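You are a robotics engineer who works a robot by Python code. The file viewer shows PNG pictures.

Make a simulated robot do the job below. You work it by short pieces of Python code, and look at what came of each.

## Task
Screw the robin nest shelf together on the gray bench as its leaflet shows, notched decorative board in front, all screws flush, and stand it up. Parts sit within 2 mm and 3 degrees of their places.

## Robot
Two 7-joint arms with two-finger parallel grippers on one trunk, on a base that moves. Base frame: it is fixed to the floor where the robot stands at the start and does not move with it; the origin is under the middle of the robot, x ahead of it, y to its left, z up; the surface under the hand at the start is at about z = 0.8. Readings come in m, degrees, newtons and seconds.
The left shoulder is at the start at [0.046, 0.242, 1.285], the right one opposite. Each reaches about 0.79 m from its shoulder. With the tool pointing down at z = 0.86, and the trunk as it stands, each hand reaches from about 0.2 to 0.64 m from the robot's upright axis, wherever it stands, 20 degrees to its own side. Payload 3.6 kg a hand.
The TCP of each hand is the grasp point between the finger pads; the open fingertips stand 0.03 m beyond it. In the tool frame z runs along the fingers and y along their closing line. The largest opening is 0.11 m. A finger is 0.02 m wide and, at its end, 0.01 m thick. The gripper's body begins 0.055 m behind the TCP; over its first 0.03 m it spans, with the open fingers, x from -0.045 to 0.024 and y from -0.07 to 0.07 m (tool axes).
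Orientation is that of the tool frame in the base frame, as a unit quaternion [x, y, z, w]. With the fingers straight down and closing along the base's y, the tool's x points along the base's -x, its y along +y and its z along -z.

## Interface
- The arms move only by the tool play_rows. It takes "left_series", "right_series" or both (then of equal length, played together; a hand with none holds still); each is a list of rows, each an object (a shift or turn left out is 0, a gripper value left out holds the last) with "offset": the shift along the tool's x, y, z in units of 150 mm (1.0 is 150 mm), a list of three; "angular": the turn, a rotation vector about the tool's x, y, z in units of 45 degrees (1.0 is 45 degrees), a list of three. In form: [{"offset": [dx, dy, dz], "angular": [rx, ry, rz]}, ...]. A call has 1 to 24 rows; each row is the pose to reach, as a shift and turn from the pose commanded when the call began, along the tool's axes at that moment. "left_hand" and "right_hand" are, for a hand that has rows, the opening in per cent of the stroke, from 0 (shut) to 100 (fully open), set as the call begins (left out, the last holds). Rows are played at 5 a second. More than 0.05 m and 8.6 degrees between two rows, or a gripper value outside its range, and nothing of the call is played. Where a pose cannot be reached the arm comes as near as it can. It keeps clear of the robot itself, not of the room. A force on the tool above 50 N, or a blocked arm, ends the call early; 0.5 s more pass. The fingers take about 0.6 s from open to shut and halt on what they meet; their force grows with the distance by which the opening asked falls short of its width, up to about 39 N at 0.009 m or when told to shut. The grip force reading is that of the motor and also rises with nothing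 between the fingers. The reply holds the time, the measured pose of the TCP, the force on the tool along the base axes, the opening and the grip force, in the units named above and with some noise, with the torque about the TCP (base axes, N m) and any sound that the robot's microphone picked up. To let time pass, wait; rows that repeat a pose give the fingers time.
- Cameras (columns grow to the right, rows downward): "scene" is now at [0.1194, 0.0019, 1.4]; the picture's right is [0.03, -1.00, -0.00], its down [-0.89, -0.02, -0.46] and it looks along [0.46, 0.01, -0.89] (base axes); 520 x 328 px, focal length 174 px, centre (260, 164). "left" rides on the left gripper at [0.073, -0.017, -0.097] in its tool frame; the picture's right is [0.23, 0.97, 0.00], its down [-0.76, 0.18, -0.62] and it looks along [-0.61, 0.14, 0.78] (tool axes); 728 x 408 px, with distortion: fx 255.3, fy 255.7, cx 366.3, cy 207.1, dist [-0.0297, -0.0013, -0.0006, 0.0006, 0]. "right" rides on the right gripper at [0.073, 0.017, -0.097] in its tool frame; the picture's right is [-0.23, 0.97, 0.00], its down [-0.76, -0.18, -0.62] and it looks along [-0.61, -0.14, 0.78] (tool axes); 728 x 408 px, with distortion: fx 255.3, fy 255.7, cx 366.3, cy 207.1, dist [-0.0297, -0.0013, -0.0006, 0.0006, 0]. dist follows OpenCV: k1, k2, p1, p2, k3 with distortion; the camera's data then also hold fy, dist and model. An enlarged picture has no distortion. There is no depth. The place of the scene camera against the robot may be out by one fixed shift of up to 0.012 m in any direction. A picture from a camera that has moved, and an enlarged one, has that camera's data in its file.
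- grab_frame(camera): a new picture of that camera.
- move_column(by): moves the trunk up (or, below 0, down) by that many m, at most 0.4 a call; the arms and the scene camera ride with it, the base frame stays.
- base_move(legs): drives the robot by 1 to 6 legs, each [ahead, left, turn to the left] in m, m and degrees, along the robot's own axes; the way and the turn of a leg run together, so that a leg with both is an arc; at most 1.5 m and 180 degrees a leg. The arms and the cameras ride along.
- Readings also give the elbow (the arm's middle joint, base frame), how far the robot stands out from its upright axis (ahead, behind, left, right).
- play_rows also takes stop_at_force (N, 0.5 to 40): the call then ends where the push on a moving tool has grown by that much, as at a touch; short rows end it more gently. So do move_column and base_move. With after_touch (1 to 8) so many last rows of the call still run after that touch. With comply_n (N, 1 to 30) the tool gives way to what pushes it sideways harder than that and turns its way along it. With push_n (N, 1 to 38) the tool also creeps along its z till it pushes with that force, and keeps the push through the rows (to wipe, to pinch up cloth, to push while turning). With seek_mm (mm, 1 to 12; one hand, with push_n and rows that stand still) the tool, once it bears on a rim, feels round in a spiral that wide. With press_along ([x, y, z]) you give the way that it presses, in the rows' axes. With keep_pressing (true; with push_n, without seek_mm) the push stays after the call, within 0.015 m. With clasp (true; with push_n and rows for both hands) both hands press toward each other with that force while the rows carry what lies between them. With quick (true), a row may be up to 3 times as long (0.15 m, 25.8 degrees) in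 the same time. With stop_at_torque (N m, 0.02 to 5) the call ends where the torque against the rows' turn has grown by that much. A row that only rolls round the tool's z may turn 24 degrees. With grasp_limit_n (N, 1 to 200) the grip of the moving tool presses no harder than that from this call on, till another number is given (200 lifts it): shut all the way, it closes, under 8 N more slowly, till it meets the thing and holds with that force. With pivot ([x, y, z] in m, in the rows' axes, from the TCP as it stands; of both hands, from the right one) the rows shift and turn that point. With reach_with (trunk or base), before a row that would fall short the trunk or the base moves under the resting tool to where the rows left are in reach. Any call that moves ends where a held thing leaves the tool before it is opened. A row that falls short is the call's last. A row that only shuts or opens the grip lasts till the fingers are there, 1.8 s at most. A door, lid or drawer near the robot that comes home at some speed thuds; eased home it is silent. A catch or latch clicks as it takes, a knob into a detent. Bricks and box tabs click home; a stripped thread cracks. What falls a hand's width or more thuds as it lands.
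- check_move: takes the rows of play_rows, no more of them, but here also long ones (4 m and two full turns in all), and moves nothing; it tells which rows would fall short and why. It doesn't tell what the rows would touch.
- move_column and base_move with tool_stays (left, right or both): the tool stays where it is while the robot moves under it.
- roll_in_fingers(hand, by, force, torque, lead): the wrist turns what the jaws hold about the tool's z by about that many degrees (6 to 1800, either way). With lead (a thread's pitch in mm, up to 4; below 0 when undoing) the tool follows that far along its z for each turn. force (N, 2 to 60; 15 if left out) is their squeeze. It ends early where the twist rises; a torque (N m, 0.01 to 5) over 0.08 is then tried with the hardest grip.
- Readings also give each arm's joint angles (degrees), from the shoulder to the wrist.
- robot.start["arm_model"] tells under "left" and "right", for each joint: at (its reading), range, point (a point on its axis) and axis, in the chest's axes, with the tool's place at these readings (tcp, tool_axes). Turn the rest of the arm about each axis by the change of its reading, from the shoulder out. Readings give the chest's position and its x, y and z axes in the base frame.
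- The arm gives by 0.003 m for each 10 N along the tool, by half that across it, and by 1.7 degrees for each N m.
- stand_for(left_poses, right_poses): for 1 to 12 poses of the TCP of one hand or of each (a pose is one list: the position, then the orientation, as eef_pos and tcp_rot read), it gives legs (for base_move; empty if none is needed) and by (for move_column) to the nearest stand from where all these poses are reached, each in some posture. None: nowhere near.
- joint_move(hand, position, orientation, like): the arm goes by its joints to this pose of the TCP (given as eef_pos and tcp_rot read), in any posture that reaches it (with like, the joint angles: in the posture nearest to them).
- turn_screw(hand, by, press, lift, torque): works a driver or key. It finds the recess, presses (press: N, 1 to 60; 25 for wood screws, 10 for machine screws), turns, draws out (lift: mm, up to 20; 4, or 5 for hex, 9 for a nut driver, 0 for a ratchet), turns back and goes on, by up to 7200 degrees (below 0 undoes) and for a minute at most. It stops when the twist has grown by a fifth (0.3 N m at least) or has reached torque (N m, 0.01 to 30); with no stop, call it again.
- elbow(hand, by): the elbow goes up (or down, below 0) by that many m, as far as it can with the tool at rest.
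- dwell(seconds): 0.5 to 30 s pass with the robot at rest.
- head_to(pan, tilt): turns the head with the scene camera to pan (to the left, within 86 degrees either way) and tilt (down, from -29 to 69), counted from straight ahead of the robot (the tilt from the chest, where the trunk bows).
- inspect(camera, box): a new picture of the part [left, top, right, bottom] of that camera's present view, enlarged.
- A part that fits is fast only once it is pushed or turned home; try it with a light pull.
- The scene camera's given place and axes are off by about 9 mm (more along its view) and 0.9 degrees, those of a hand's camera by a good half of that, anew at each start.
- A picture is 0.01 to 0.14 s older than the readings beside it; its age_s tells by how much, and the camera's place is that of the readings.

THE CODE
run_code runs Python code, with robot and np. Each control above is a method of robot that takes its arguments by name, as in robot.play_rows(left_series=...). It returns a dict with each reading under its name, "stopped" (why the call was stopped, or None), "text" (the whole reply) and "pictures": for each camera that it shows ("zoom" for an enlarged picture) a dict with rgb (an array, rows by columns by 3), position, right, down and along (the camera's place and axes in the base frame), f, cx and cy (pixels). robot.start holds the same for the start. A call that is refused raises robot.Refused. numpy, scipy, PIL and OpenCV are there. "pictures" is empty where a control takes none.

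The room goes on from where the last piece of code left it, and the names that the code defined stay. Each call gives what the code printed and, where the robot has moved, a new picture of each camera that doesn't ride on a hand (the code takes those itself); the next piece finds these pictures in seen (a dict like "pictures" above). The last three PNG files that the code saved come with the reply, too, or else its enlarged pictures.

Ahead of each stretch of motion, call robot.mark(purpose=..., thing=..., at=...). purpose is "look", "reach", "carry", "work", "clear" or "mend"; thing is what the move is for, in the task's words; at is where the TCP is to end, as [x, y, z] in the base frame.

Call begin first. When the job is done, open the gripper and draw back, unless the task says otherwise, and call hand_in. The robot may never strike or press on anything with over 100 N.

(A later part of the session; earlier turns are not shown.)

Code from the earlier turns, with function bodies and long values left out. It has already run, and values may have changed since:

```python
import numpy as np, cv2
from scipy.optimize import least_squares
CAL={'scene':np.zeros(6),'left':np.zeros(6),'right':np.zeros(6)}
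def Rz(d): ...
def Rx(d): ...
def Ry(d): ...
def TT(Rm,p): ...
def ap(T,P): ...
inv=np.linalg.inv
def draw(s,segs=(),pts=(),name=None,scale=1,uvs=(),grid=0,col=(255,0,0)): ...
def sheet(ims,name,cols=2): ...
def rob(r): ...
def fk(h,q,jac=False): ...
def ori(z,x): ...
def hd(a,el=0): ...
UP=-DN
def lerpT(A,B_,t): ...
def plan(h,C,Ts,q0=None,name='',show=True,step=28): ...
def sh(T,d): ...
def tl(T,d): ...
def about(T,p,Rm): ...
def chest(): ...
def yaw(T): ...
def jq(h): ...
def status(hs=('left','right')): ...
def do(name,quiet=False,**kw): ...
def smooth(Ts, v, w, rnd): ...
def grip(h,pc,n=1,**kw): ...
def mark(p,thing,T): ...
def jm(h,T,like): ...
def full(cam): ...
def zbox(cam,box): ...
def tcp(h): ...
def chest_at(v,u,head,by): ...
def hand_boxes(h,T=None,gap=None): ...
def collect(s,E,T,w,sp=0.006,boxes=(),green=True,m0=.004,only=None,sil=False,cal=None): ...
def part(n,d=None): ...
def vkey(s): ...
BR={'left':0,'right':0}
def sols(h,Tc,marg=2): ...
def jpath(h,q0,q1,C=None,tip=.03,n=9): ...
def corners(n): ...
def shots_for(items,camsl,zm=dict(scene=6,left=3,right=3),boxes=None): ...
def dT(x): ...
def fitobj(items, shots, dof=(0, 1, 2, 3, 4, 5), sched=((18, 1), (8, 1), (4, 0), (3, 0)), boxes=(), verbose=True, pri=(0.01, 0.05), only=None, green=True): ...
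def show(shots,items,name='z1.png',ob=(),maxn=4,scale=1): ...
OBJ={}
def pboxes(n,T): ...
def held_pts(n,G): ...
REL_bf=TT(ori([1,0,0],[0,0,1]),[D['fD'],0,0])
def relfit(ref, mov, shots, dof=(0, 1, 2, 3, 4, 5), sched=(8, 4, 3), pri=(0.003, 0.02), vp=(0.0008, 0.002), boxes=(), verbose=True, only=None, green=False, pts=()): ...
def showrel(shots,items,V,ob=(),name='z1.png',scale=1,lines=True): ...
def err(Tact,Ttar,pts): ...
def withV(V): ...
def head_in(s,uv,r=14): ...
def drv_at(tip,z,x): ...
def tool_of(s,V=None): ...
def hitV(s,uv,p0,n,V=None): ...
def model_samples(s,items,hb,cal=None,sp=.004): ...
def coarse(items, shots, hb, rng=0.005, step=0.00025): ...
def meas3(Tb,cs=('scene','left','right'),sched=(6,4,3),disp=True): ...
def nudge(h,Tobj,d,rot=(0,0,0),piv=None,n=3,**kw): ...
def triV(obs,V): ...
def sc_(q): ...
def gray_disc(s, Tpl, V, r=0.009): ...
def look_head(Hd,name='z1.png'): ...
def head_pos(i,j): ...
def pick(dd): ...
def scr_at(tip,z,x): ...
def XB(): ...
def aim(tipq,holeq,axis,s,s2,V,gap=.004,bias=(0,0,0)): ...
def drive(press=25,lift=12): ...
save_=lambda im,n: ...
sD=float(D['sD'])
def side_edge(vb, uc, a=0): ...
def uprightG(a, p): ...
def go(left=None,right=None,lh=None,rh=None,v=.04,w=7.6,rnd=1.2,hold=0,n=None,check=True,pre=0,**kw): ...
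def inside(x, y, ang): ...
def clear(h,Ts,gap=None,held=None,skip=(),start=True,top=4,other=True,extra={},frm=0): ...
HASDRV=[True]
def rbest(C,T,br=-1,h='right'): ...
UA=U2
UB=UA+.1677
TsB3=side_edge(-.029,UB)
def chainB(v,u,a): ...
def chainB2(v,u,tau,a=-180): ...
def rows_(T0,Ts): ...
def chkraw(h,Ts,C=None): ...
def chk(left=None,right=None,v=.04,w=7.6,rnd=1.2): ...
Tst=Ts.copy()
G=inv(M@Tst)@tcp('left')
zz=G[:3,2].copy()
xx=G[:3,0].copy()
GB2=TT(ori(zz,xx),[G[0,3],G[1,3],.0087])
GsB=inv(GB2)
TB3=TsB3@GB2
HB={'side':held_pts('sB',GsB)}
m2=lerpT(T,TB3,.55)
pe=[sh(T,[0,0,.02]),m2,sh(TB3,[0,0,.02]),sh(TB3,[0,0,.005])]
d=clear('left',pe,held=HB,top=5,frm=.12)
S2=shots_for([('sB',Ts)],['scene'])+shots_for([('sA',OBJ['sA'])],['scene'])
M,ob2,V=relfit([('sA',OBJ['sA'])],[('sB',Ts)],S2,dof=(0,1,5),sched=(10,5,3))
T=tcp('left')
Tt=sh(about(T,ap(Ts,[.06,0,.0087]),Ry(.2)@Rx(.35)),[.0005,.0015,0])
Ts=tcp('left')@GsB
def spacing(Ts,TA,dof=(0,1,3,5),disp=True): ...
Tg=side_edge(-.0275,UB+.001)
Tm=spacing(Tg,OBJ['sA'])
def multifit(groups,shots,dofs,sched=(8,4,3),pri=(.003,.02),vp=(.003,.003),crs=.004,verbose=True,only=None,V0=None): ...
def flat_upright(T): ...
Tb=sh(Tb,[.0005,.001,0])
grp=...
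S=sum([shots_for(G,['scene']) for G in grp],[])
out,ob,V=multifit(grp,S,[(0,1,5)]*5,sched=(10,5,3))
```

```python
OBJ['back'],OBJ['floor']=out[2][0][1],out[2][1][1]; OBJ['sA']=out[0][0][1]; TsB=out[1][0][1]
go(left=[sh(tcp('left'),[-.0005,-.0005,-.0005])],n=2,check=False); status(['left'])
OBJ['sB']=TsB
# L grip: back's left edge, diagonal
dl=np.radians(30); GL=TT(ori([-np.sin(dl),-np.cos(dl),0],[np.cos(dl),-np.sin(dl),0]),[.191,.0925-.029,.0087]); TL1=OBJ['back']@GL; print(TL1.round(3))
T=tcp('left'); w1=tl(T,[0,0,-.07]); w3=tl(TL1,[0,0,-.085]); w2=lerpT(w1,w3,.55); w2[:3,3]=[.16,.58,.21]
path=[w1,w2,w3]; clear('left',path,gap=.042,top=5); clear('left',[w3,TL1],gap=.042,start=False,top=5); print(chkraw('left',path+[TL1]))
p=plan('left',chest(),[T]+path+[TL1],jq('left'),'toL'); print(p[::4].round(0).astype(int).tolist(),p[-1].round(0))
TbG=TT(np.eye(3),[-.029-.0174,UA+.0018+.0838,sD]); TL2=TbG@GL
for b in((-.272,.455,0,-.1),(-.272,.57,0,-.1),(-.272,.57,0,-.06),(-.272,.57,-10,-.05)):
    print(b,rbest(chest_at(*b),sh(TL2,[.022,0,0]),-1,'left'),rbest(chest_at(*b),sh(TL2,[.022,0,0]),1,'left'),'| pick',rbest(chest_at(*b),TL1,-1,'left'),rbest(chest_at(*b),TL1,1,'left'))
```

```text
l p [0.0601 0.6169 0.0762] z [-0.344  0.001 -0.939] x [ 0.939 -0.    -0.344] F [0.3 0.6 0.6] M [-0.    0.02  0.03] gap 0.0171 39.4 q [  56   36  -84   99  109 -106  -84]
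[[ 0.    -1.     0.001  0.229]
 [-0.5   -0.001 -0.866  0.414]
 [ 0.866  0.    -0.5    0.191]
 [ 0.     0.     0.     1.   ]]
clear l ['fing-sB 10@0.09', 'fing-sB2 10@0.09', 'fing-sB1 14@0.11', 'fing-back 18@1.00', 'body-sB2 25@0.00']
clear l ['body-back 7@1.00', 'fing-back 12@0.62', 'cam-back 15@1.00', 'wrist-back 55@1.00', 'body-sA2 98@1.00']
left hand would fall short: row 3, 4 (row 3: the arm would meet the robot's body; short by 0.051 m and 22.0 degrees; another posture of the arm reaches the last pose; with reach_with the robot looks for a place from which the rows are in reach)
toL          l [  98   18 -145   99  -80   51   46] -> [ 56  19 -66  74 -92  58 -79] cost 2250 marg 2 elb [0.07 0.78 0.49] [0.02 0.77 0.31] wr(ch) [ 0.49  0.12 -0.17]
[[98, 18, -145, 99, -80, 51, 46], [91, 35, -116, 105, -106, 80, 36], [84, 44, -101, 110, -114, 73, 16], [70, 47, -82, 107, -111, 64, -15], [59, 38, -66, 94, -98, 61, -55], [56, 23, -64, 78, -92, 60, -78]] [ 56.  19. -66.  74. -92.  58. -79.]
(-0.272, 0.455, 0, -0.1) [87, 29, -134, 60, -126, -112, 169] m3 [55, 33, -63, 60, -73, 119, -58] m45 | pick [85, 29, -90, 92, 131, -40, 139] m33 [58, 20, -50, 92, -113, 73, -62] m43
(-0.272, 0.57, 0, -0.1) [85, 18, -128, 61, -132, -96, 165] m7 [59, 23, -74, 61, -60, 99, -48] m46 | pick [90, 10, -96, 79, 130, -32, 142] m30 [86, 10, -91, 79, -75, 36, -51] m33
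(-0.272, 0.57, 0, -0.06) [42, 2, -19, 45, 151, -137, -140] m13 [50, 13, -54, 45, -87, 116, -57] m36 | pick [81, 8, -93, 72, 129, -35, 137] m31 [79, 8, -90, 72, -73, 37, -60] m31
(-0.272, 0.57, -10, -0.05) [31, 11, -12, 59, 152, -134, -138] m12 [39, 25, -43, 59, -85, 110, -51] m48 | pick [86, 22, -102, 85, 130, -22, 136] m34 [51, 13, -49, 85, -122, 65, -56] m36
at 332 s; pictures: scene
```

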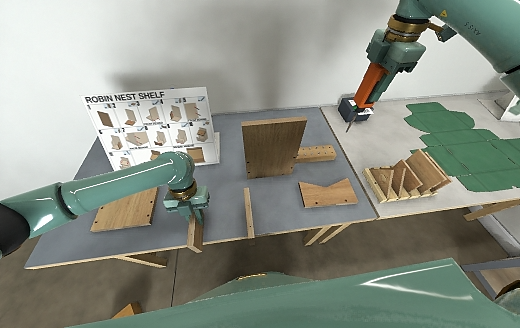

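```python
def near_sol(h,T,q,br,C=None):
    C=chest() if C is None else C; b0=BR[h]; BR[h]=br; Q,E=sols(h,inv(C)@T); BR[h]=b0; return Q[np.abs(Q-q).sum(1).argmin()]
def jposes(h,q0,q1,C=None,n=14):
    C=chest() if C is None else C
    return [C@fk(h,np.array(q0)*(1-t)+np.array(q1)*t)[0] for t in np.linspace(0,1,n)]
w1=tl(T,[0,0,-.075])
qa=near_sol('left',w1,jq('left'),-1); print(qa.round(0))
for back in(.07,.09,.11):
    w3=tl(TL1,[0,0,-back]); qb=near_sol('left',w3,[65,30,-75,90,-95,60,-70],1); print(qb.round(0))
    JP=jposes('left',qa,qb); clear('left',JP,gap=.042,start=False,top=4)
jpath('left',qa,qb)
```

```text
[  68.   37.  -87.  102.  121. -110.  -80.]
[ 60.  30. -68.  82. -85.  59. -79.]
clear l ['fing-back -8@0.88', 'fing-sB2 12@0.11', 'fing-sB 18@0.02', 'fing-sB1 20@0.05']
[ 62.  33. -70.  84. -81.  59. -80.]
clear l ['fing-back -6@0.88', 'fing-sB2 13@0.11', 'fing-sB 19@0.02', 'fing-sB1 20@0.05']
[ 64.  36. -72.  85. -77.  59. -82.]
clear l ['fing-back 7@0.85', 'fing-sB2 13@0.11', 'fing-sB 19@0.02', 'fing-sB1 20@0.05']
   [0.08 0.62 0.12] z [-0.34  0.   -0.94] wr [0.15 0.62 0.32] el [0.01 0.86 0.38]
   [0.17 0.59 0.11] z [ 0.02 -0.14 -0.99] wr [0.16 0.62 0.33] el [0.01 0.86 0.38]
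   [0.26 0.57 0.14] z [ 0.4  -0.27 -0.88] wr [0.17 0.63 0.33] el [0.01 0.86 0.37]
   [0.33 0.54 0.2 ] z [ 0.67 -0.41 -0.62] wr [0.18 0.63 0.33] el [0.01 0.86 0.37]
   [0.36 0.52 0.26] z [ 0.76 -0.57 -0.32] wr [0.19 0.64 0.33] el [0.01 0.86 0.37]
   [0.35 0.48 0.31] z [ 0.65 -0.75 -0.1 ] wr [0.2  0.65 0.34] el [0.01 0.86 0.37]
   [0.31 0.46 0.32] z [ 0.43 -0.9  -0.07] wr [0.21 0.66 0.34] el [0.01 0.86 0.37]
   [0.26 0.45 0.29] z [ 0.18 -0.96 -0.23] wr [0.22 0.66 0.34] el [0.01 0.86 0.37]
   [0.23 0.48 0.23] z [ 0.   -0.87 -0.5 ] wr [0.23 0.67 0.34] el [0.01 0.86 0.37]
at 332 s; pictures: none, as the robot has not moved
```

```python
for back,dv in((.11,0),(.125,0),(.11,-.015)):
    w3=sh(tl(TL1,[0,0,-back]),[dv,0,.08]); qb=near_sol('left',w3,[75,30,-85,90,-80,60,-70],1); print(qb.round(0))
    JP=jposes('left',qa,qb); clear('left',JP,gap=.042,start=False,top=5)
w3=sh(tl(TL1,[0,0,-.125]),[0,0,.08]); qb=near_sol('left',w3,[75,30,-85,90,-80,60,-70],1); jpath('left',qa,qb)
```

```text
[ 74.  39. -73.  91. -76.  61. -73.]
clear l ['fing-sB2 18@0.07', 'fing-sB 20@0.02', 'fing-sB1 22@0.01', 'fing-back 47@0.96', 'body-back 69@0.41']
[ 76.  41. -76.  91. -72.  61. -75.]
clear l ['fing-sB2 18@0.06', 'fing-sB 21@0.02', 'fing-sB1 22@0.01', 'fing-back 60@0.95', 'body-back 75@0.40']
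[ 73.  41. -73.  95. -77.  59. -70.]
clear l ['fing-sB2 18@0.07', 'fing-sB 20@0.02', 'fing-sB1 22@0.01', 'fing-back 47@0.96', 'body-back 69@0.42']
   [0.08 0.62 0.12] z [-0.34  0.   -0.94] wr [0.15 0.62 0.32] el [0.01 0.86 0.38]
   [0.17 0.59 0.12] z [ 0.03 -0.14 -0.99] wr [0.16 0.62 0.34] el [0.01 0.87 0.38]
   [0.27 0.57 0.16] z [ 0.42 -0.28 -0.86] wr [0.17 0.63 0.35] el [0.01 0.87 0.39]
   [0.34 0.55 0.23] z [ 0.69 -0.43 -0.59] wr [0.19 0.64 0.36] el [0.01 0.87 0.39]
   [0.36 0.52 0.31] z [ 0.76 -0.6  -0.27] wr [0.2  0.65 0.37] el [0.01 0.87 0.4 ]
   [0.34 0.49 0.38] z [ 0.63 -0.78 -0.05] wr [0.2  0.66 0.39] el [0.01 0.87 0.4 ]
   [0.3  0.46 0.39] z [ 0.38 -0.92 -0.03] wr [0.21 0.67 0.4 ] el [0.01 0.88 0.41]
   [0.25 0.46 0.37] z [ 0.15 -0.97 -0.21] wr [0.22 0.68 0.41] el [0.01 0.88 0.42]
   [0.23 0.5  0.32] z [ 0.   -0.87 -0.5 ] wr [0.23 0.69 0.43] el [0.01 0.88 0.42]
at 332 s; pictures: none, as the robot has not moved
```

```python
w1=tl(tcp('left'),[0,0,-.08]); w3=sh(tl(TL1,[0,0,-.11]),[0,0,.08]); qb=near_sol('left',w3,[75,30,-85,90,-80,60,-70],1)
mark('clear','side board',w1); go(left=[w1],lh=38,pre=3,v=.03,check=False)
grp=[[('sA',OBJ['sA'])],[('sB',OBJ['sB'])],[('back',OBJ['back']),('floor',OBJ['floor'])],[('front',sh(OBJ['front'],[.0014,-.0002,0]))],[('block',sh(OBJ['block'],[.0012,-.0012,0]))]]
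mark('reach','back and floor',TL1); jm('left',w3,qb); status(['left'])
S=sum([shots_for(G,['scene']) for G in grp],[])
out,ob,V=multifit(grp,S,[(0,1,5)]*5,sched=(10,5,3))
err(out[1][0][1],sh(out[0][0][1],[0,.1677,0]),[[0,sD,0],[.122,sD,0],[0,0,0],[.16,0,0]]); showrel(S[:4],sum(out,[]),V,ob)
OBJ['sA']=out[0][0][1]; OBJ['sB']=out[1][0][1]; print(OBJ['sA'].round(4),OBJ['sB'].round(4),out[2][0][1].round(4))
do('move_column',by=-.08); status()
```

```text
l p [0.2278 0.5095 0.325 ] z [-0.001 -0.866 -0.501] x [ 0.003 -0.501  0.866] F [ 0.9 -0.2  0.2] M [ 0.01 -0.04 -0.01] gap 0.042 0.0 q [ 75  39 -74  91 -75  61 -73]
multi 1391 med mm 0.06 inl 0.98 {'scene': [0.4, 0.9, -0.7, 2.3, -1.0, 1.1]}
off mm [[1.7, 0.6, -0.0], [1.7, 0.9, -0.0], [1.7, 0.4, -0.0], [1.7, 0.8, -0.0]] rot deg [0.11 0.   0.13]
[[ 1.      0.     -0.0003 -0.0272]
 [ 0.0003  0.      1.      0.441 ]
 [ 0.     -1.      0.      0.0949]
 [ 0.      0.      0.      1.    ]] [[ 1.     -0.     -0.0025 -0.0255]
 [ 0.0025  0.0019  1.      0.6091]
 [ 0.     -1.      0.0019  0.0948]
 [ 0.      0.      0.      1.    ]] [[ 0.      0.0016 -1.      0.2376]
 [ 0.      1.      0.0016  0.3499]
 [ 1.      0.      0.      0.    ]
 [ 0.      0.      0.      1.    ]]
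l p [0.2278 0.51   0.248 ] z [-0.001 -0.866 -0.501] x [ 0.    -0.501  0.866] F [ 0.2 -1.2  0.6] M [ 0.03 -0.01  0.03] gap 0.042 0.1 q [ 71  40 -65  97 -84  64 -68]
r p [0.2348 0.0972 0.2931] z [-0.006  0.002 -1.   ] x [ 0.005 -1.    -0.002] F [-0.7 -1.1 -1.5] M [-0.04 -0.02 -0.02] gap 0.0421 39.3 q [  98   58  -77   91  138 -130  -10]
at 340 s; pictures: scene, z1.png
```

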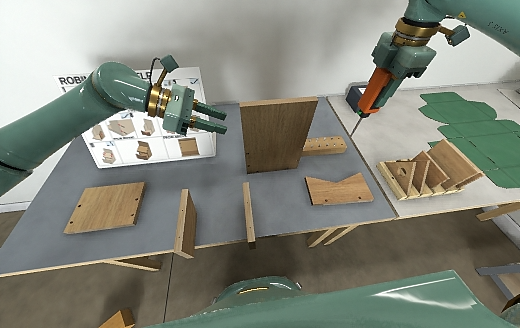

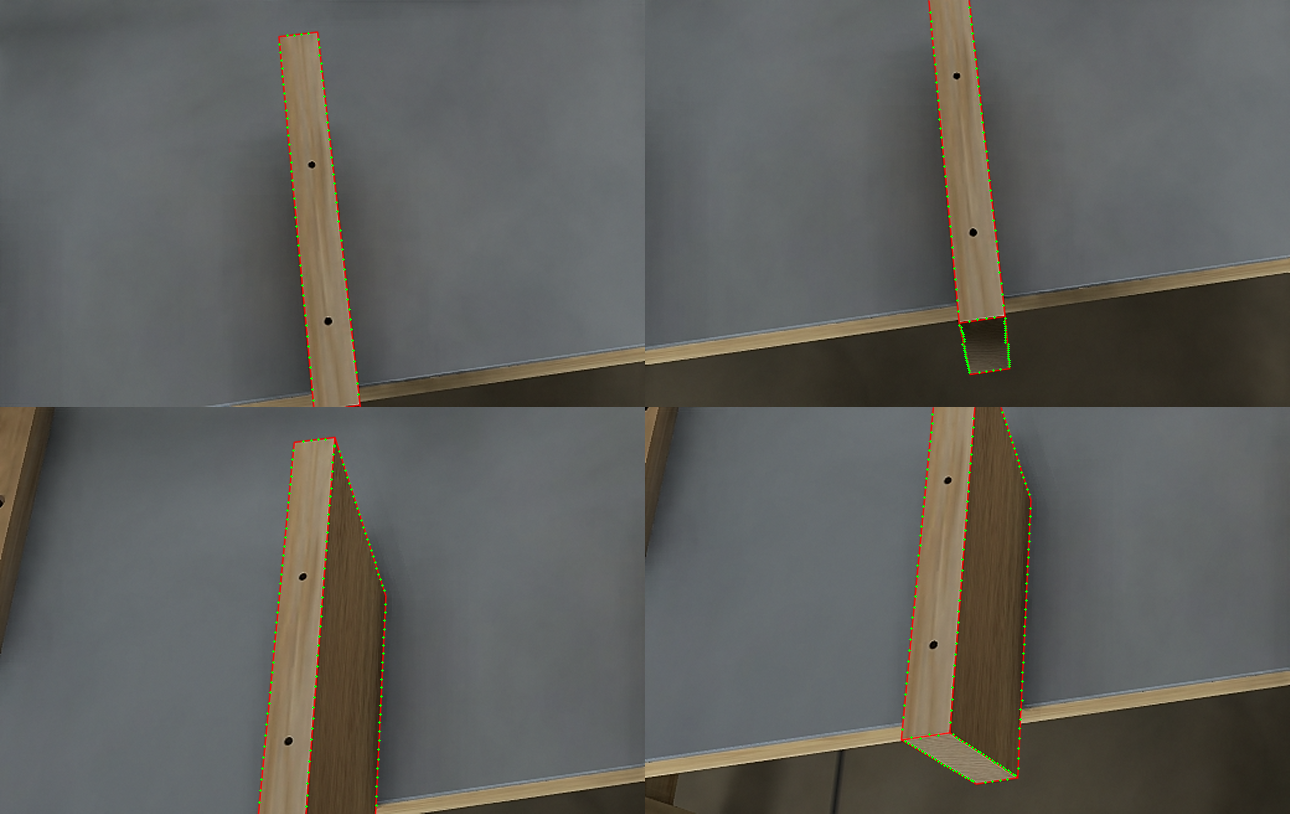

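```python
items=[('back',OBJ['back']),('floor',OBJ['floor'])]
S=shots_for(items,['left']); M,ob=fitobj(items,S,dof=(0,1,2,5),sched=((14,0),(7,0),(4,0),(3,0))); show(S,[(n,M@T) for n,T in items],ob=ob); save_(full('left').rgb,'z2.png')
TbL=M@OBJ['back']; TL1=TbL@GL; print(chk(left=[TL1]))
grp=[[('sA',side_edge(-.0272,.4497))],[('sB',side_edge(-.0255,.618))],[('back',OBJ['back']),('floor',OBJ['floor'])],[('front',sh(OBJ['front'],[.0014,-.0002,0]))],[('block',sh(OBJ['block'],[.0012,-.0012,0]))],[('roof',OBJ['roof'])]]
S=sum([shots_for(G,['scene']) for G in grp],[])
out,ob,V=multifit(grp,S,[(0,1,5)]*6,sched=(12,6,3))
err(out[1][0][1],sh(out[0][0][1],[0,.1677,0]),[[0,sD,0],[.122,sD,0],[0,0,0],[.16,0,0]]); print(out[0][0][1][:3,3],yaw(out[0][0][1]),yaw(out[1][0][1]))
```

```text
fit ['back', 'floor'] 226 med mm 0.14 inl 0.87 d [-3.6  0.9  3.3] [ 0.    0.   -0.22] sd [0.1 0.4 0.4 2. ]
every row is in reach
multi 2446 med mm 0.05 inl 0.98 {'scene': [-0.1, 0.6, 0.7, 1.2, -0.2, -0.2]}
off mm [[1.5, 0.2, -0.0], [1.5, 0.5, -0.0], [1.5, 0.2, 0.0], [1.5, 0.6, 0.0]] rot deg [0.   0.   0.13]
[-0.0278  0.4408  0.0949] 0.06659886606776155 0.1941394184344828
at 340 s; pictures: scene, z1.png, z2.png
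```

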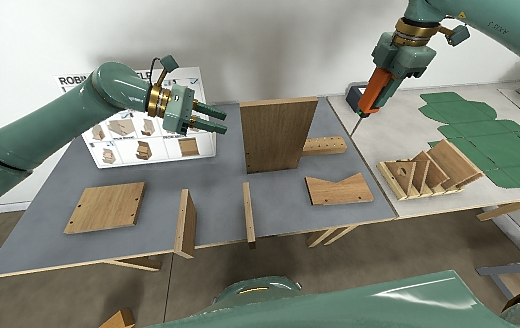

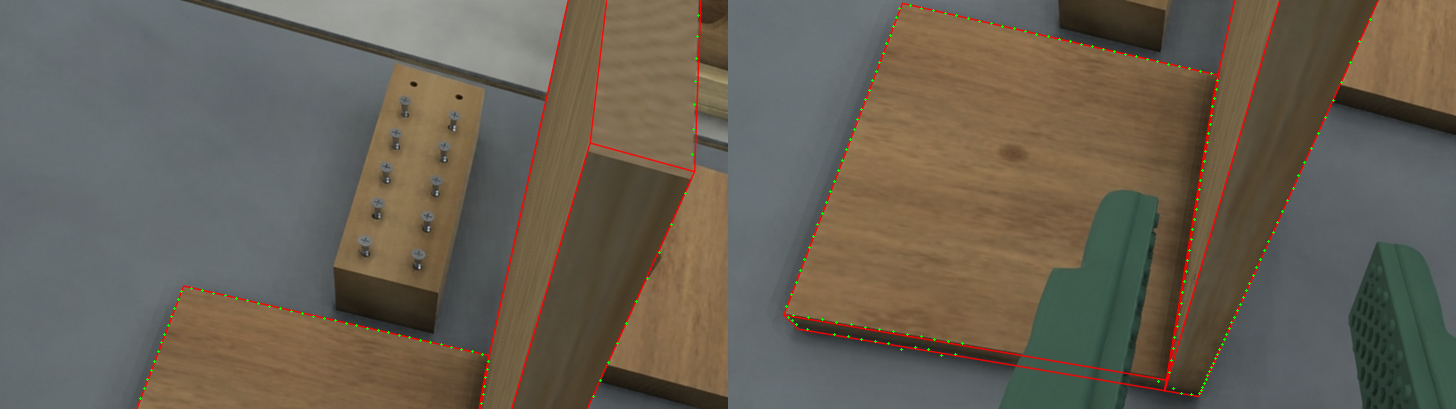

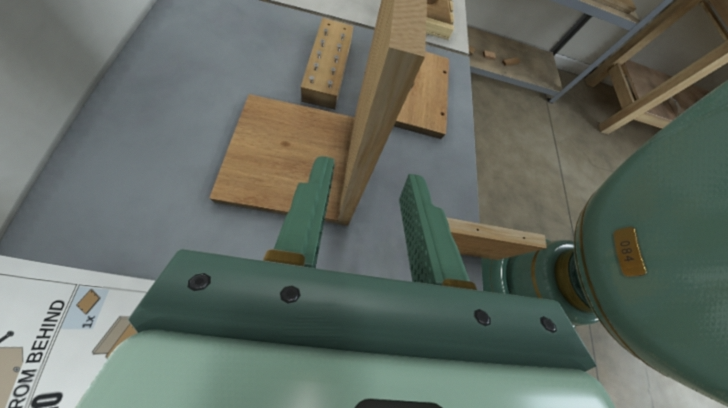

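```python
OBJ['sA']=out[0][0][1]; OBJ['sB']=out[1][0][1]
TbL=sh(TbL,[.0003,0,-.0008]); TL1=TbL@GL
go(left=[TL1],v=.03); status(['left'])
items=[('back',TbL),('floor',TbL@inv(REL_bf))]
S=shots_for(items,['left']); out2,ob,V=multifit([items],S,[()],sched=(10,5,3),crs=.004); showrel(S,items,V,ob)
Tt=tool_of(S[0],V); print((inv(TbL)@Tt).round(4)); print(GL.round(4))
```

```text
l p [0.2251 0.4145 0.1914] z [-0.004 -0.866 -0.501] x [ 0.003 -0.501  0.866] F [-0.   0.6 -0.7] M [-0.02 -0.   -0.02] gap 0.042 0.0 q [ 68  26 -70  90 -91  55 -61]
multi 247 med mm 0.06 inl 1.00 {'left': [-0.2, 1.1, -0.2, 0.4, -1.1, 2.1]}
[[ 0.8658  0.0029 -0.5003  0.1888]
 [-0.5003  0.0003 -0.8659  0.0644]
 [-0.0024  1.      0.0017  0.0091]
 [ 0.      0.      0.      1.    ]]
[[ 0.866   0.     -0.5     0.191 ]
 [-0.5     0.     -0.866   0.0635]
 [ 0.      1.      0.      0.0087]
 [ 0.      0.      0.      1.    ]]
at 341 s; pictures: scene, z1.png
```

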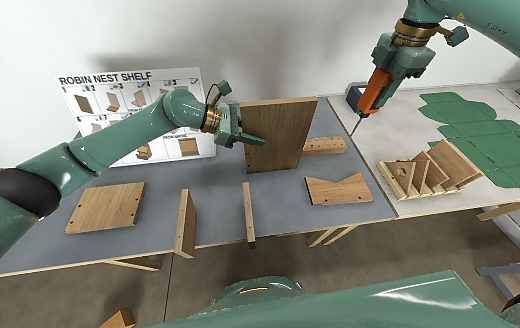

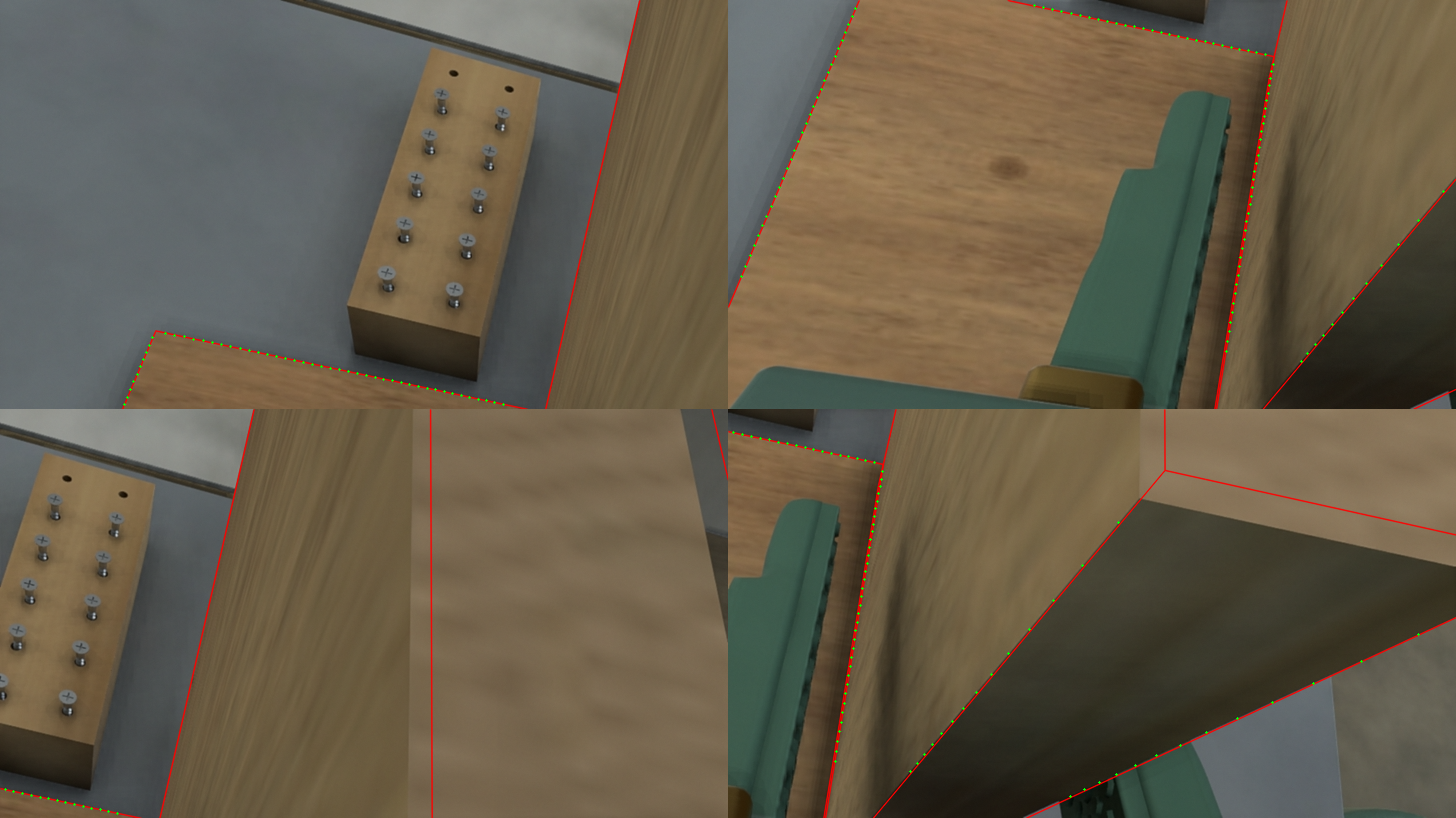

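```python
grip('left',0); status(['left'])
TbL2=sh(TbL,[0,0,-.0017]); items=[('back',TbL2),('floor',TbL2@inv(REL_bf))]
S=shots_for(items,['left']); out2,ob,V=multifit([items],S,[()],sched=(14,7,3),crs=0,V0=V); showrel(S,items,V,ob)
Gb=inv(tool_of(S[0],V))@TbL2; Gf=Gb@inv(REL_bf); print(inv(Gb).round(4))
HL={'back':held_pts('back',Gb),'floor':held_pts('floor',Gf)}; OBJ.pop('back'); OBJ.pop('floor')
def gam(vb,uc,h=0,a=0): return TT(Rz(a),[vb,uc,sD+h])@TT(np.eye(3),[-.0174,0,0])   # back's pose; vb = floor's inner face
UC=(OBJ['sA'][1,3]+OBJ['sB'][1,3])/2+.0087; print('UC',UC)
TL2=gam(-.04,UC)@inv(Gb); T=tcp('left'); print(TL2[:3,3])
def pit(f,p): X=lerpT(T,TL2,f); X[:3,3]=p; return X
path=[sh(T,[0,0,.03]),pit(.12,[.235,.43,.32]),pit(.5,[.24,.48,.372]),pit(.8,[.2,.55,.355]),sh(TL2,[0.003,0,.2]),sh(TL2,[-.003,0,.13]),sh(TL2,[-.003,0,.03])]
clear('left',path,held=HL,top=8,frm=.05); print(chk(left=path)); P=smooth([T]+path,.04,7.6,1.2); print('min v',min(ap(X,HL['floor'])[:,0].min() for X in P))
```

```text
l p [0.2258 0.4134 0.1915] z [-0.001 -0.866 -0.5  ] x [-0.001 -0.5    0.866] F [ 1.4 -0.6  0.4] M [ 0.04 -0.01 -0.01] gap 0.0174 38.9 q [ 68  26 -70  90 -92  54 -61]
multi 171 med mm 0.03 inl 1.00 {'left': [-0.2, 1.8, 0.6, -0.8, -0.8, 2.7]}
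[[ 0.8655 -0.0016 -0.5009  0.1894]
 [-0.5009  0.0005 -0.8655  0.0638]
 [ 0.0017  1.     -0.0004  0.0087]
 [ 0.      0.      0.      1.    ]]
UC 0.5335017231413174
[0.132  0.5973 0.1035]
clear l ['floor-sA 6@0.79', 'floor-sA2 6@0.79', 'floor-sB 7@0.79', 'floor-sB2 7@0.79', 'fing-sB2 14@1.00', 'floor-sA1 22@0.61', 'fing-sB1 24@1.00', 'floor-block 26@0.07']
every row is in reach
min v -0.06040000000000026
at 342 s; pictures: scene, z1.png
```

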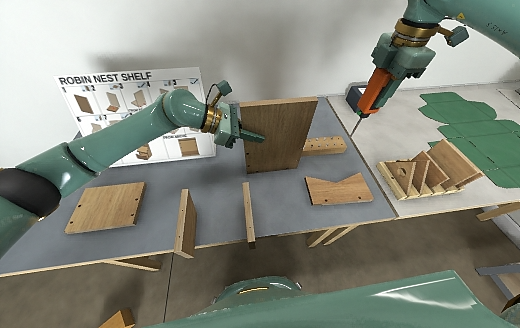

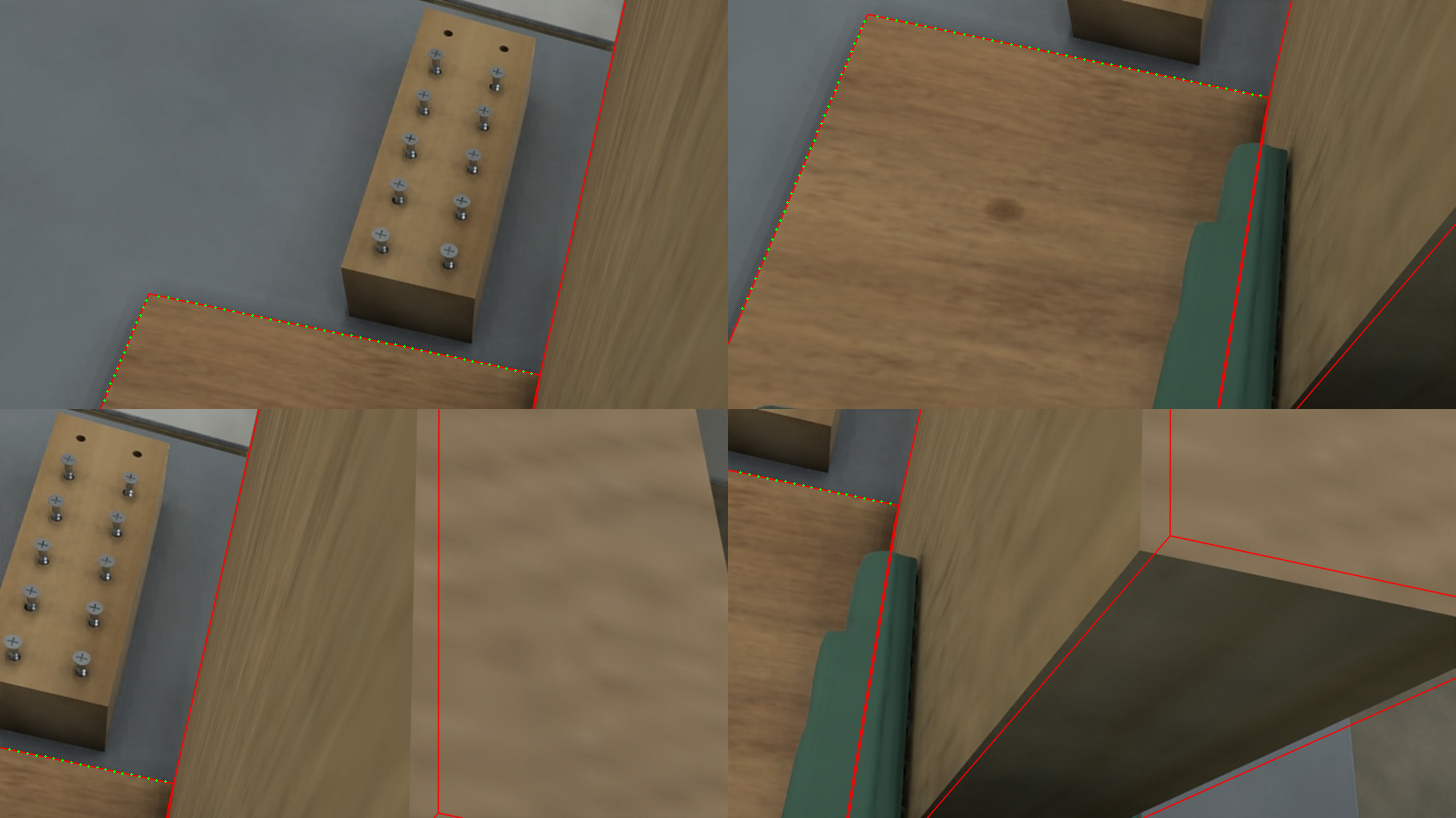

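```python
path=[sh(T,[0,0,.03]),pit(.12,[.235,.43,.325]),pit(.5,[.24,.48,.38]),pit(.8,[.195,.55,.368]),sh(TL2,[-.008,0,.205])]
d=clear('left',path,held=HL,top=5,frm=.08); assert d>.015
mark('carry','back and floor',TL2); go(left=path,v=.03,w=6); status(['left'])
Tb=tcp('left')@Gb; items=[('back',Tb),('floor',Tb@inv(REL_bf))]; Ttar=gam(-.048,UC,.205)
PT=[[.0174,-.09,0],[.0174,.09,0],[.14,-.09,0],[.14,.09,0],[.0174,0,-.173]]
err(Tb,Ttar,PT)
S=shots_for(items,['scene'],zm={'scene':3}); M,ob=fitobj(items,S,sched=((20,0),(10,0),(5,0),(3,0))); show(S,[(n,M@T) for n,T in items],ob=ob); err(M@Tb,Ttar,PT); save_(full('left').rgb,'z2.png')
```

```text
clear l ['floor-block 26@0.08', 'floor-sA2 28@0.71', 'floor-sA 32@0.94', 'floor-sB 32@0.94', 'floor-sB2 32@0.94']
l p [0.1227 0.5989 0.3081] z [-0.497 -0.867 -0.016] x [ 0.867 -0.497  0.008] F [-0.2 -0.4 -5.7] M [ 0.32 -0.58  0.05] gap 0.0174 38.9 q [ 64  51 -62  97 -51  97 -26]
off mm [[-0.5, 1.0, -4.2], [-1.3, 1.0, -2.4], [-0.6, 1.5, -2.6], [-1.3, 1.5, -0.8], [1.3, 2.8, -3.3]] rot deg [ 0.57 -0.74  0.23]
fit ['back', 'floor'] 381 med mm 0.03 inl 0.97 d [ 1.9  0.3 -2.3] [ 0.04 -0.17 -0.06] sd [0.2 0.2 0.3 3.  1.5 1. ]
off mm [[1.2, 1.4, -6.7], [0.6, 1.4, -4.8], [1.2, 1.7, -4.8], [0.6, 1.7, -2.8], [3.6, 3.2, -5.7]] rot deg [ 0.61 -0.91  0.17]
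at 346 s; pictures: scene, z1.png, z2.png
```

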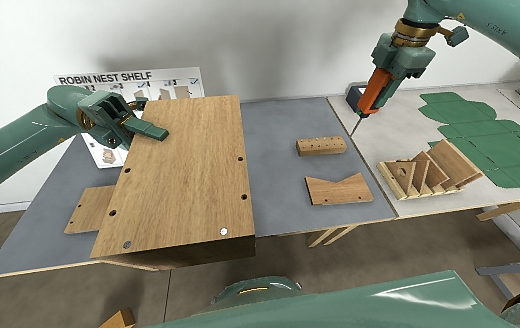

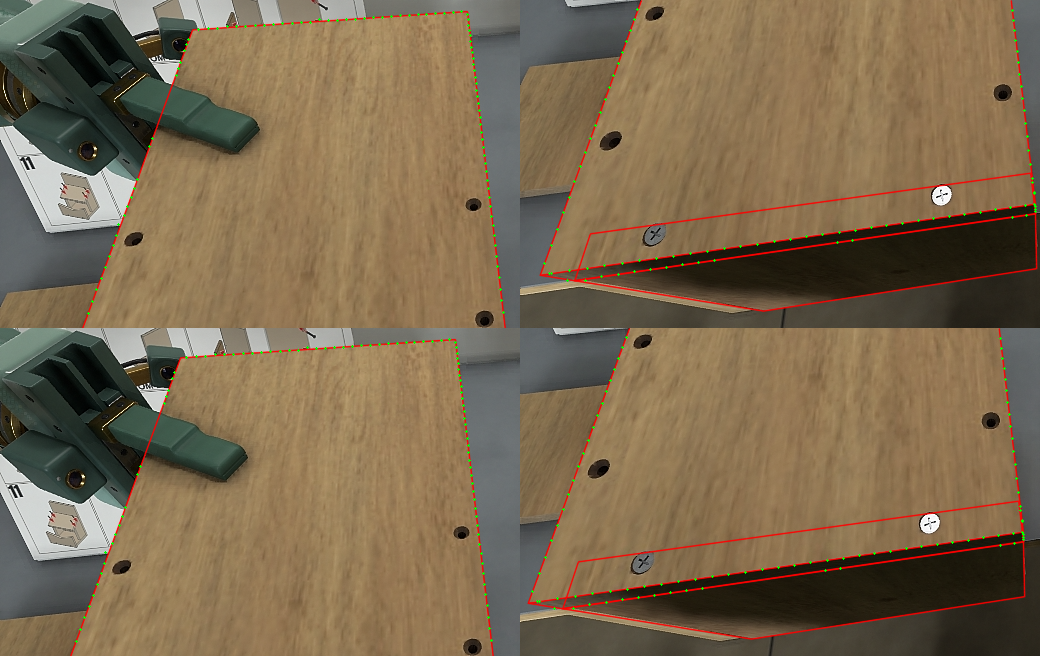

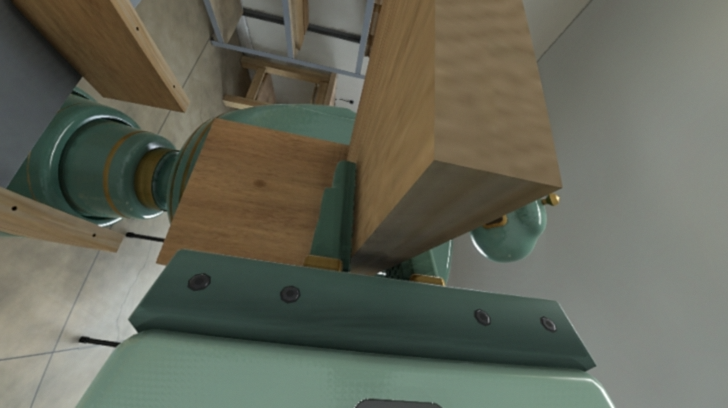

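```python
Tt=gam(-.032,UC,.022,.12)@inv(Gb); Tt=about(Tt,Tt[:3,3],Ry(.08)); Tt=sh(Tt,[-.0005,0,.0005])
path=[sh(Tt,[-.011,0,.15]),sh(Tt,[-.007,0,.03]),Tt]
d=clear('left',path,held=HL,top=5); assert d>.003
go(left=path,v=.025); status(['left'])
def measL(cams=('left','scene'),Tb=None,dofL=(0,1,2,3,4,5),sides=(),disp=True,sched=(8,4,3)):
    Tb=tcp('left')@Gb if Tb is None else Tb; items=[('back',Tb),('floor',Tb@inv(REL_bf))]
    grp=[items,[('sA',OBJ['sA'])],[('sB',OBJ['sB'])]]
    S=shots_for(sum(grp,[]),list(cams),zm={'scene':4,'left':3,'right':4})
    out,ob,V=multifit(grp,S,[dofL,sides,sides],sched=sched)
    if disp: showrel(S,sum(out,[]),V,ob)
    Tb=out[0][0][1]
    for G,sg in((out[1],-1),(out[2],1)):
        n,Ts=G[0]; print(n,'pilots/ends in back frame, off mm',[((ap(inv(Tb),ap(Ts,[x,y,.0087]))-[x+.0174,sg*.08385,-y])*1e3).round(1).tolist() for x,y in((0,0),(0,sD),(.0326,0),(.0976,0))])
    return out,V
out,V=measL(); save_(full('left').rgb,'z2.png')
```

```text
clear l ['floor-sA 5@1.00', 'floor-sA2 5@1.00', 'floor-sB 6@1.00', 'floor-sB2 6@1.00', 'fing-sB2 7@0.94']
l p [0.1388 0.5937 0.1272] z [-0.5   -0.866  0.013] x [ 0.866 -0.5   -0.003] F [-0.   0.1 -5.6] M [ 0.36 -0.59  0.02] gap 0.0174 38.9 q [ 54  38 -71  68 -64 111 -56]
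multi 399 med mm 0.05 inl 0.99 {'left': [-2.2, -0.4, -4.1, -3.5, -1.3, 0.5], 'scene': [0.1, 0.5, -1.3, -0.5, 0.9, 1.7]}
sA pilots/ends in back frame, off mm [[5.5, 3.0, -23.9], [6.3, 3.9, -23.9], [5.5, 3.1, -23.6], [5.5, 3.2, -23.1]]
sB pilots/ends in back frame, off mm [[6.7, 3.2, -22.2], [7.5, 4.1, -22.2], [6.7, 3.4, -21.9], [6.7, 3.7, -21.4]]
at 349 s; pictures: scene, z1.png, z2.png
```

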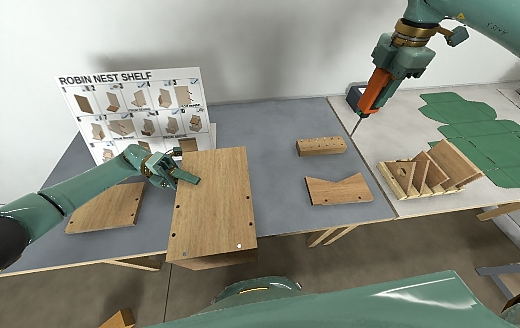

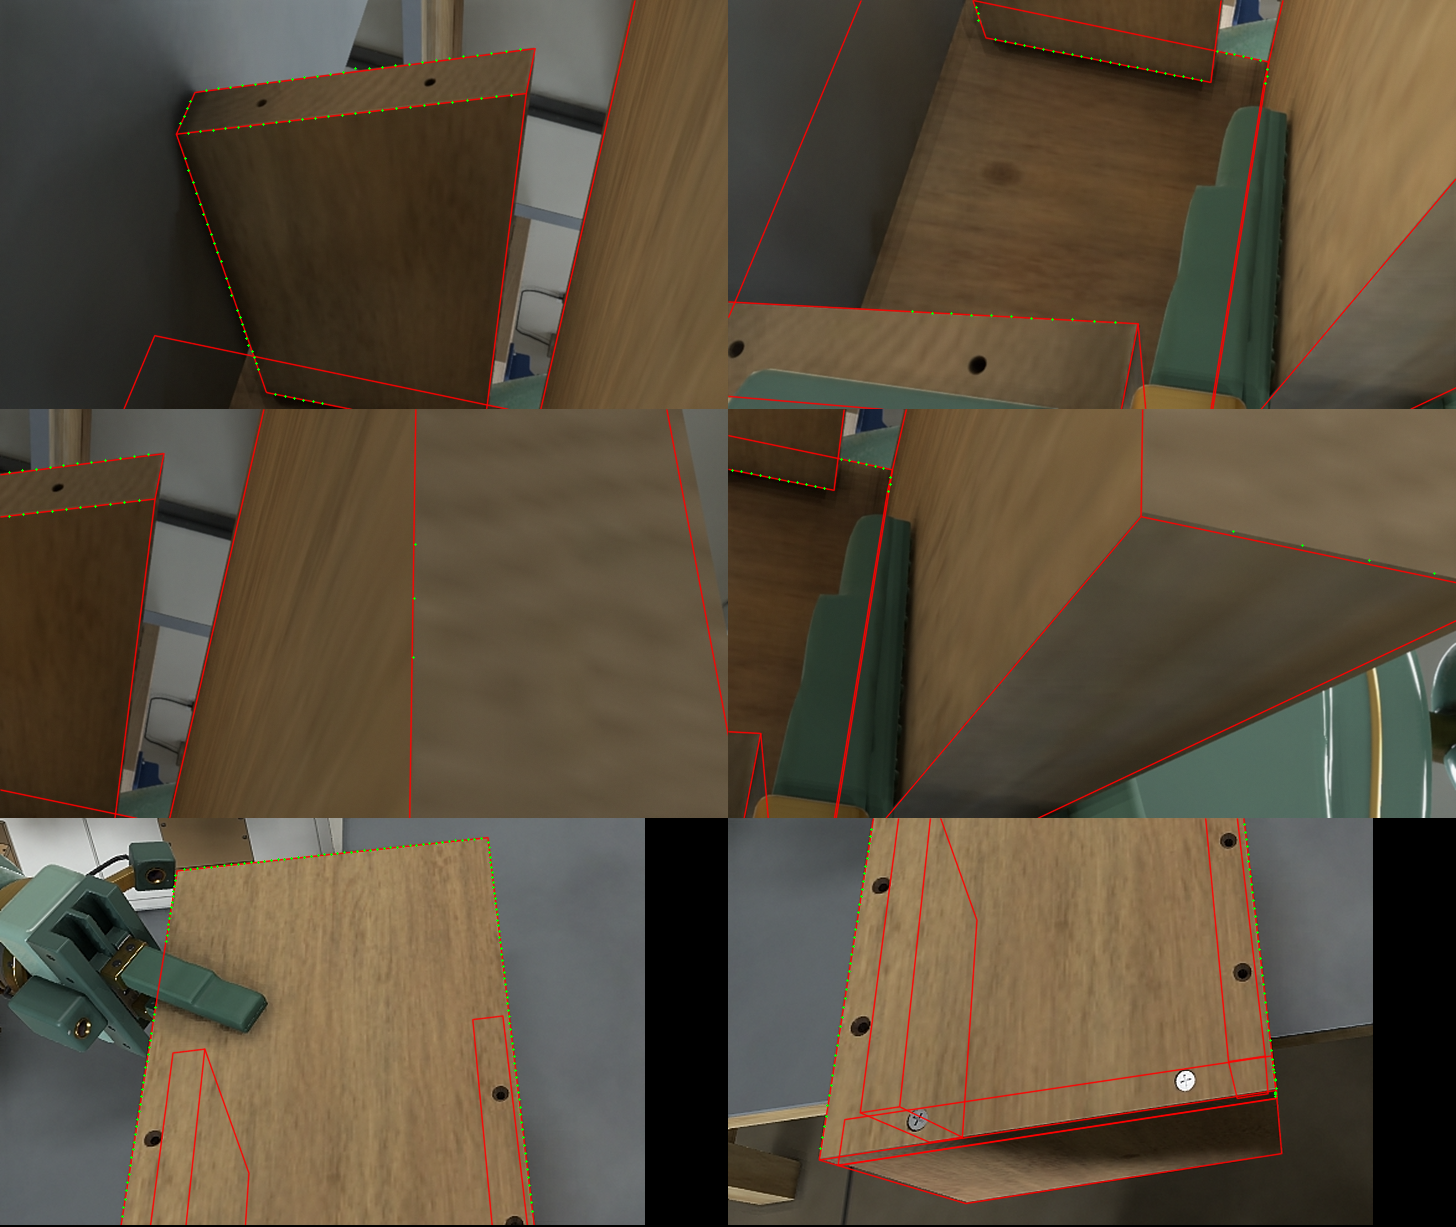

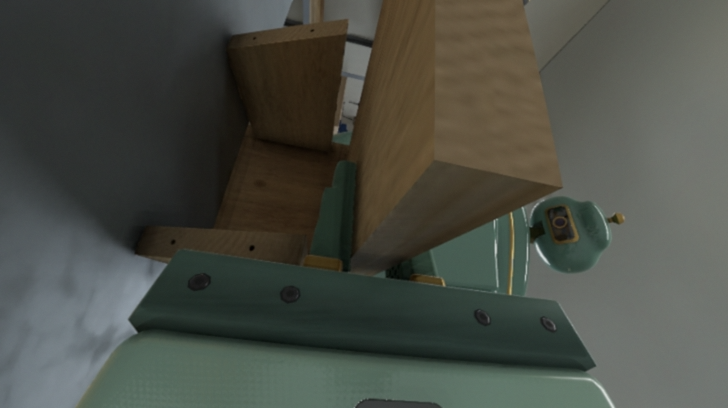

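```python
Tb=out[0][0][1]; ya=(yaw(OBJ['sA'])+yaw(OBJ['sB']))/2; VA=OBJ['sA'][0,3]; UC=(OBJ['sA'][1,3]+OBJ['sB'][1,3])/2+.0087; print(ya,VA,UC)
def moveL(Tcur,Ttar,via=None,**kw):
    M=Ttar@inv(Tcur); T=tcp('left'); Ts=[M@T] if via is None else [sh(M@T,via),M@T]
    return go(left=Ts,check=False,**kw)
moveL(Tb,gam(VA-.0012,UC,.006,ya),via=[0,0,.011],v=.006,w=2,rnd=.6); status(['left'])
out,V=measL(Tb=gam(VA-.0012,UC,.006,ya))
```

```text
0.13036914225112217 -0.02777273399119733 0.5335017231413174
l p [0.1431 0.598  0.1101] z [-0.499 -0.866  0.004] x [ 0.866 -0.499 -0.002] F [-1.   0.1 -5. ] M [ 0.36 -0.58 -0.02] gap 0.0174 38.7 q [ 55  36 -72  64 -65 113 -60]
multi 584 med mm 0.06 inl 0.99 {'left': [-1.3, -1.2, -3.1, -4.6, 0.2, 0.2], 'scene': [0.5, 0.3, -0.8, -0.1, 0.2, 1.2]}
sA pilots/ends in back frame, off mm [[0.8, -0.2, -6.2], [1.3, -0.3, -6.2], [0.8, -0.2, -6.1], [0.8, -0.2, -5.8]]
sB pilots/ends in back frame, off mm [[2.5, -0.0, -6.4], [2.9, -0.1, -6.4], [2.5, 0.1, -6.2], [2.5, 0.2, -6.0]]
at 351 s; pictures: scene, z1.png
```

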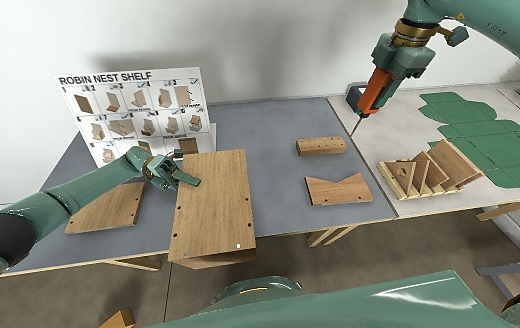

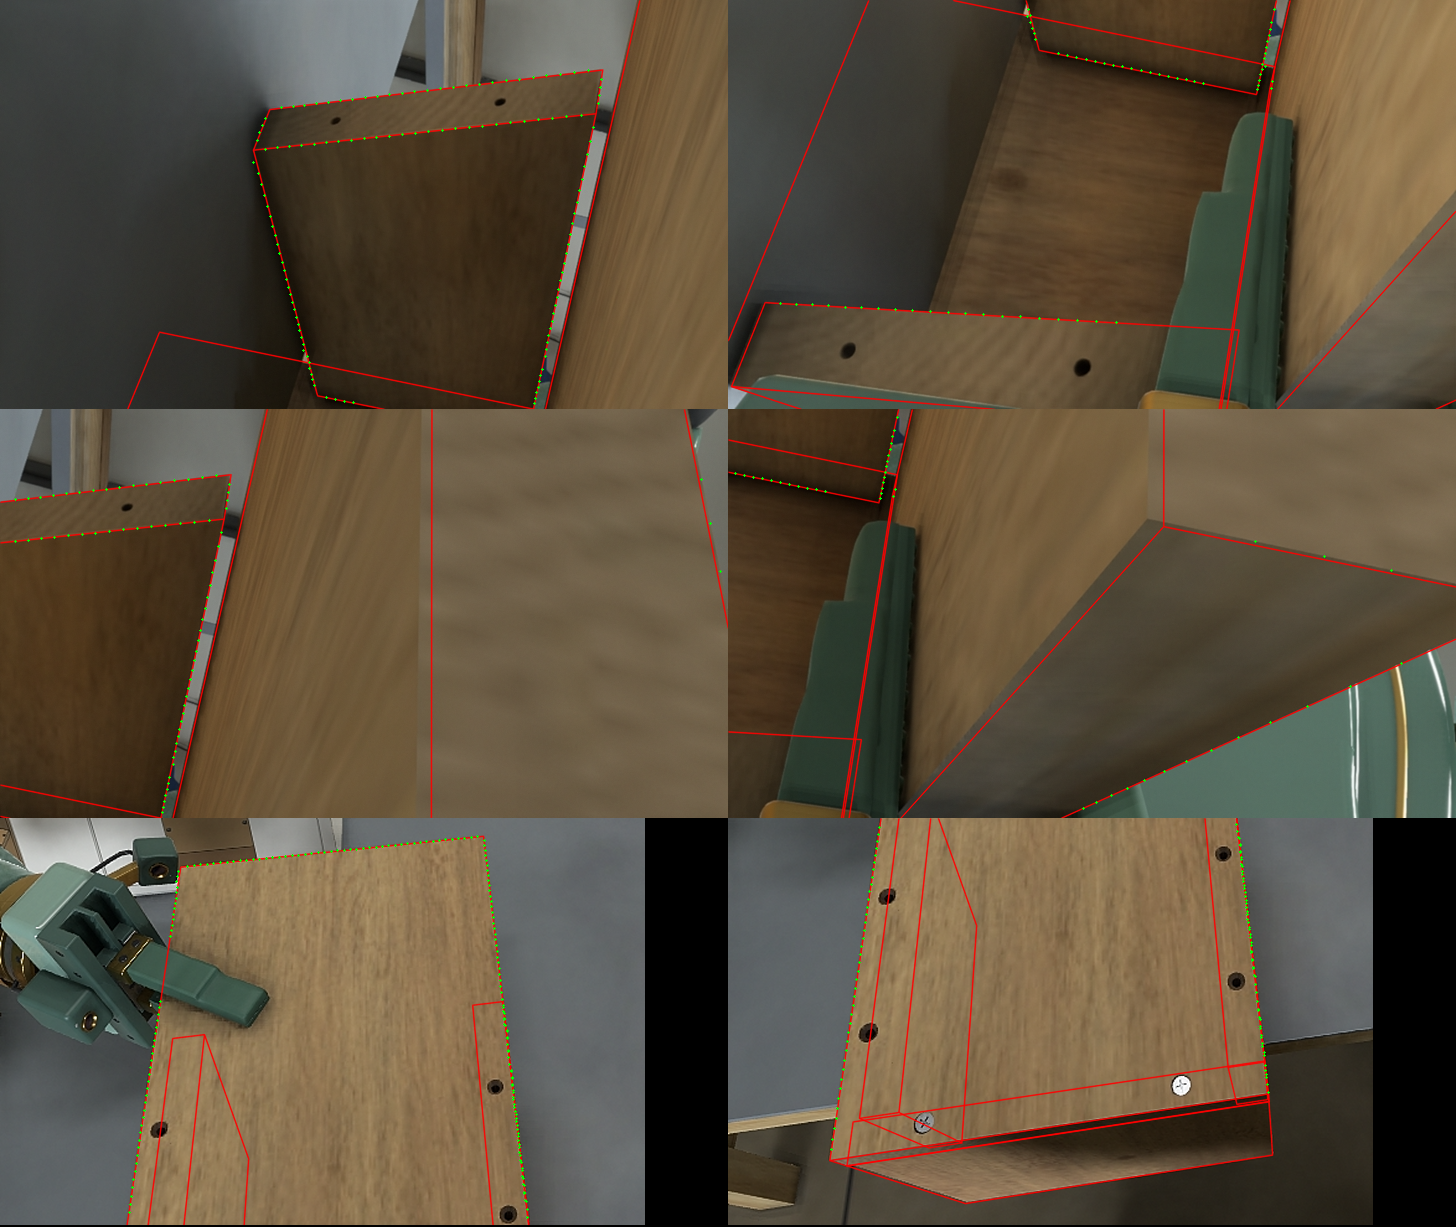

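```python
zs=[zbox('left',b) for b in([405,144,465,178],[530,170,590,204],[335,125,395,159],[215,105,275,139])]
sheet([draw(z,grid=50) for z in zs],'z1.png')
Tb=out[0][0][1]
Cn=np.array([[.2852,.09256,0],[.2852,.09256,.0174],[.0174,-.0925,0],[.0174,-.0925,-.095]])
for z,c in zip(zs,Cn):
    Tg=tool_of(z)@Gb; print(z.proj(ap(Tg,c)),z.proj(ap(Tb,c),withV(V)))
```

```text
[427.4332 134.1926] [426.9382 213.3495]
[535.9799 179.4768] [397.6883 216.8718]
[184.7928 244.0388] [183.7749 240.3117]
[760.1967 309.5296] [764.1164 308.9616]
at 351 s; pictures: z1.png
```

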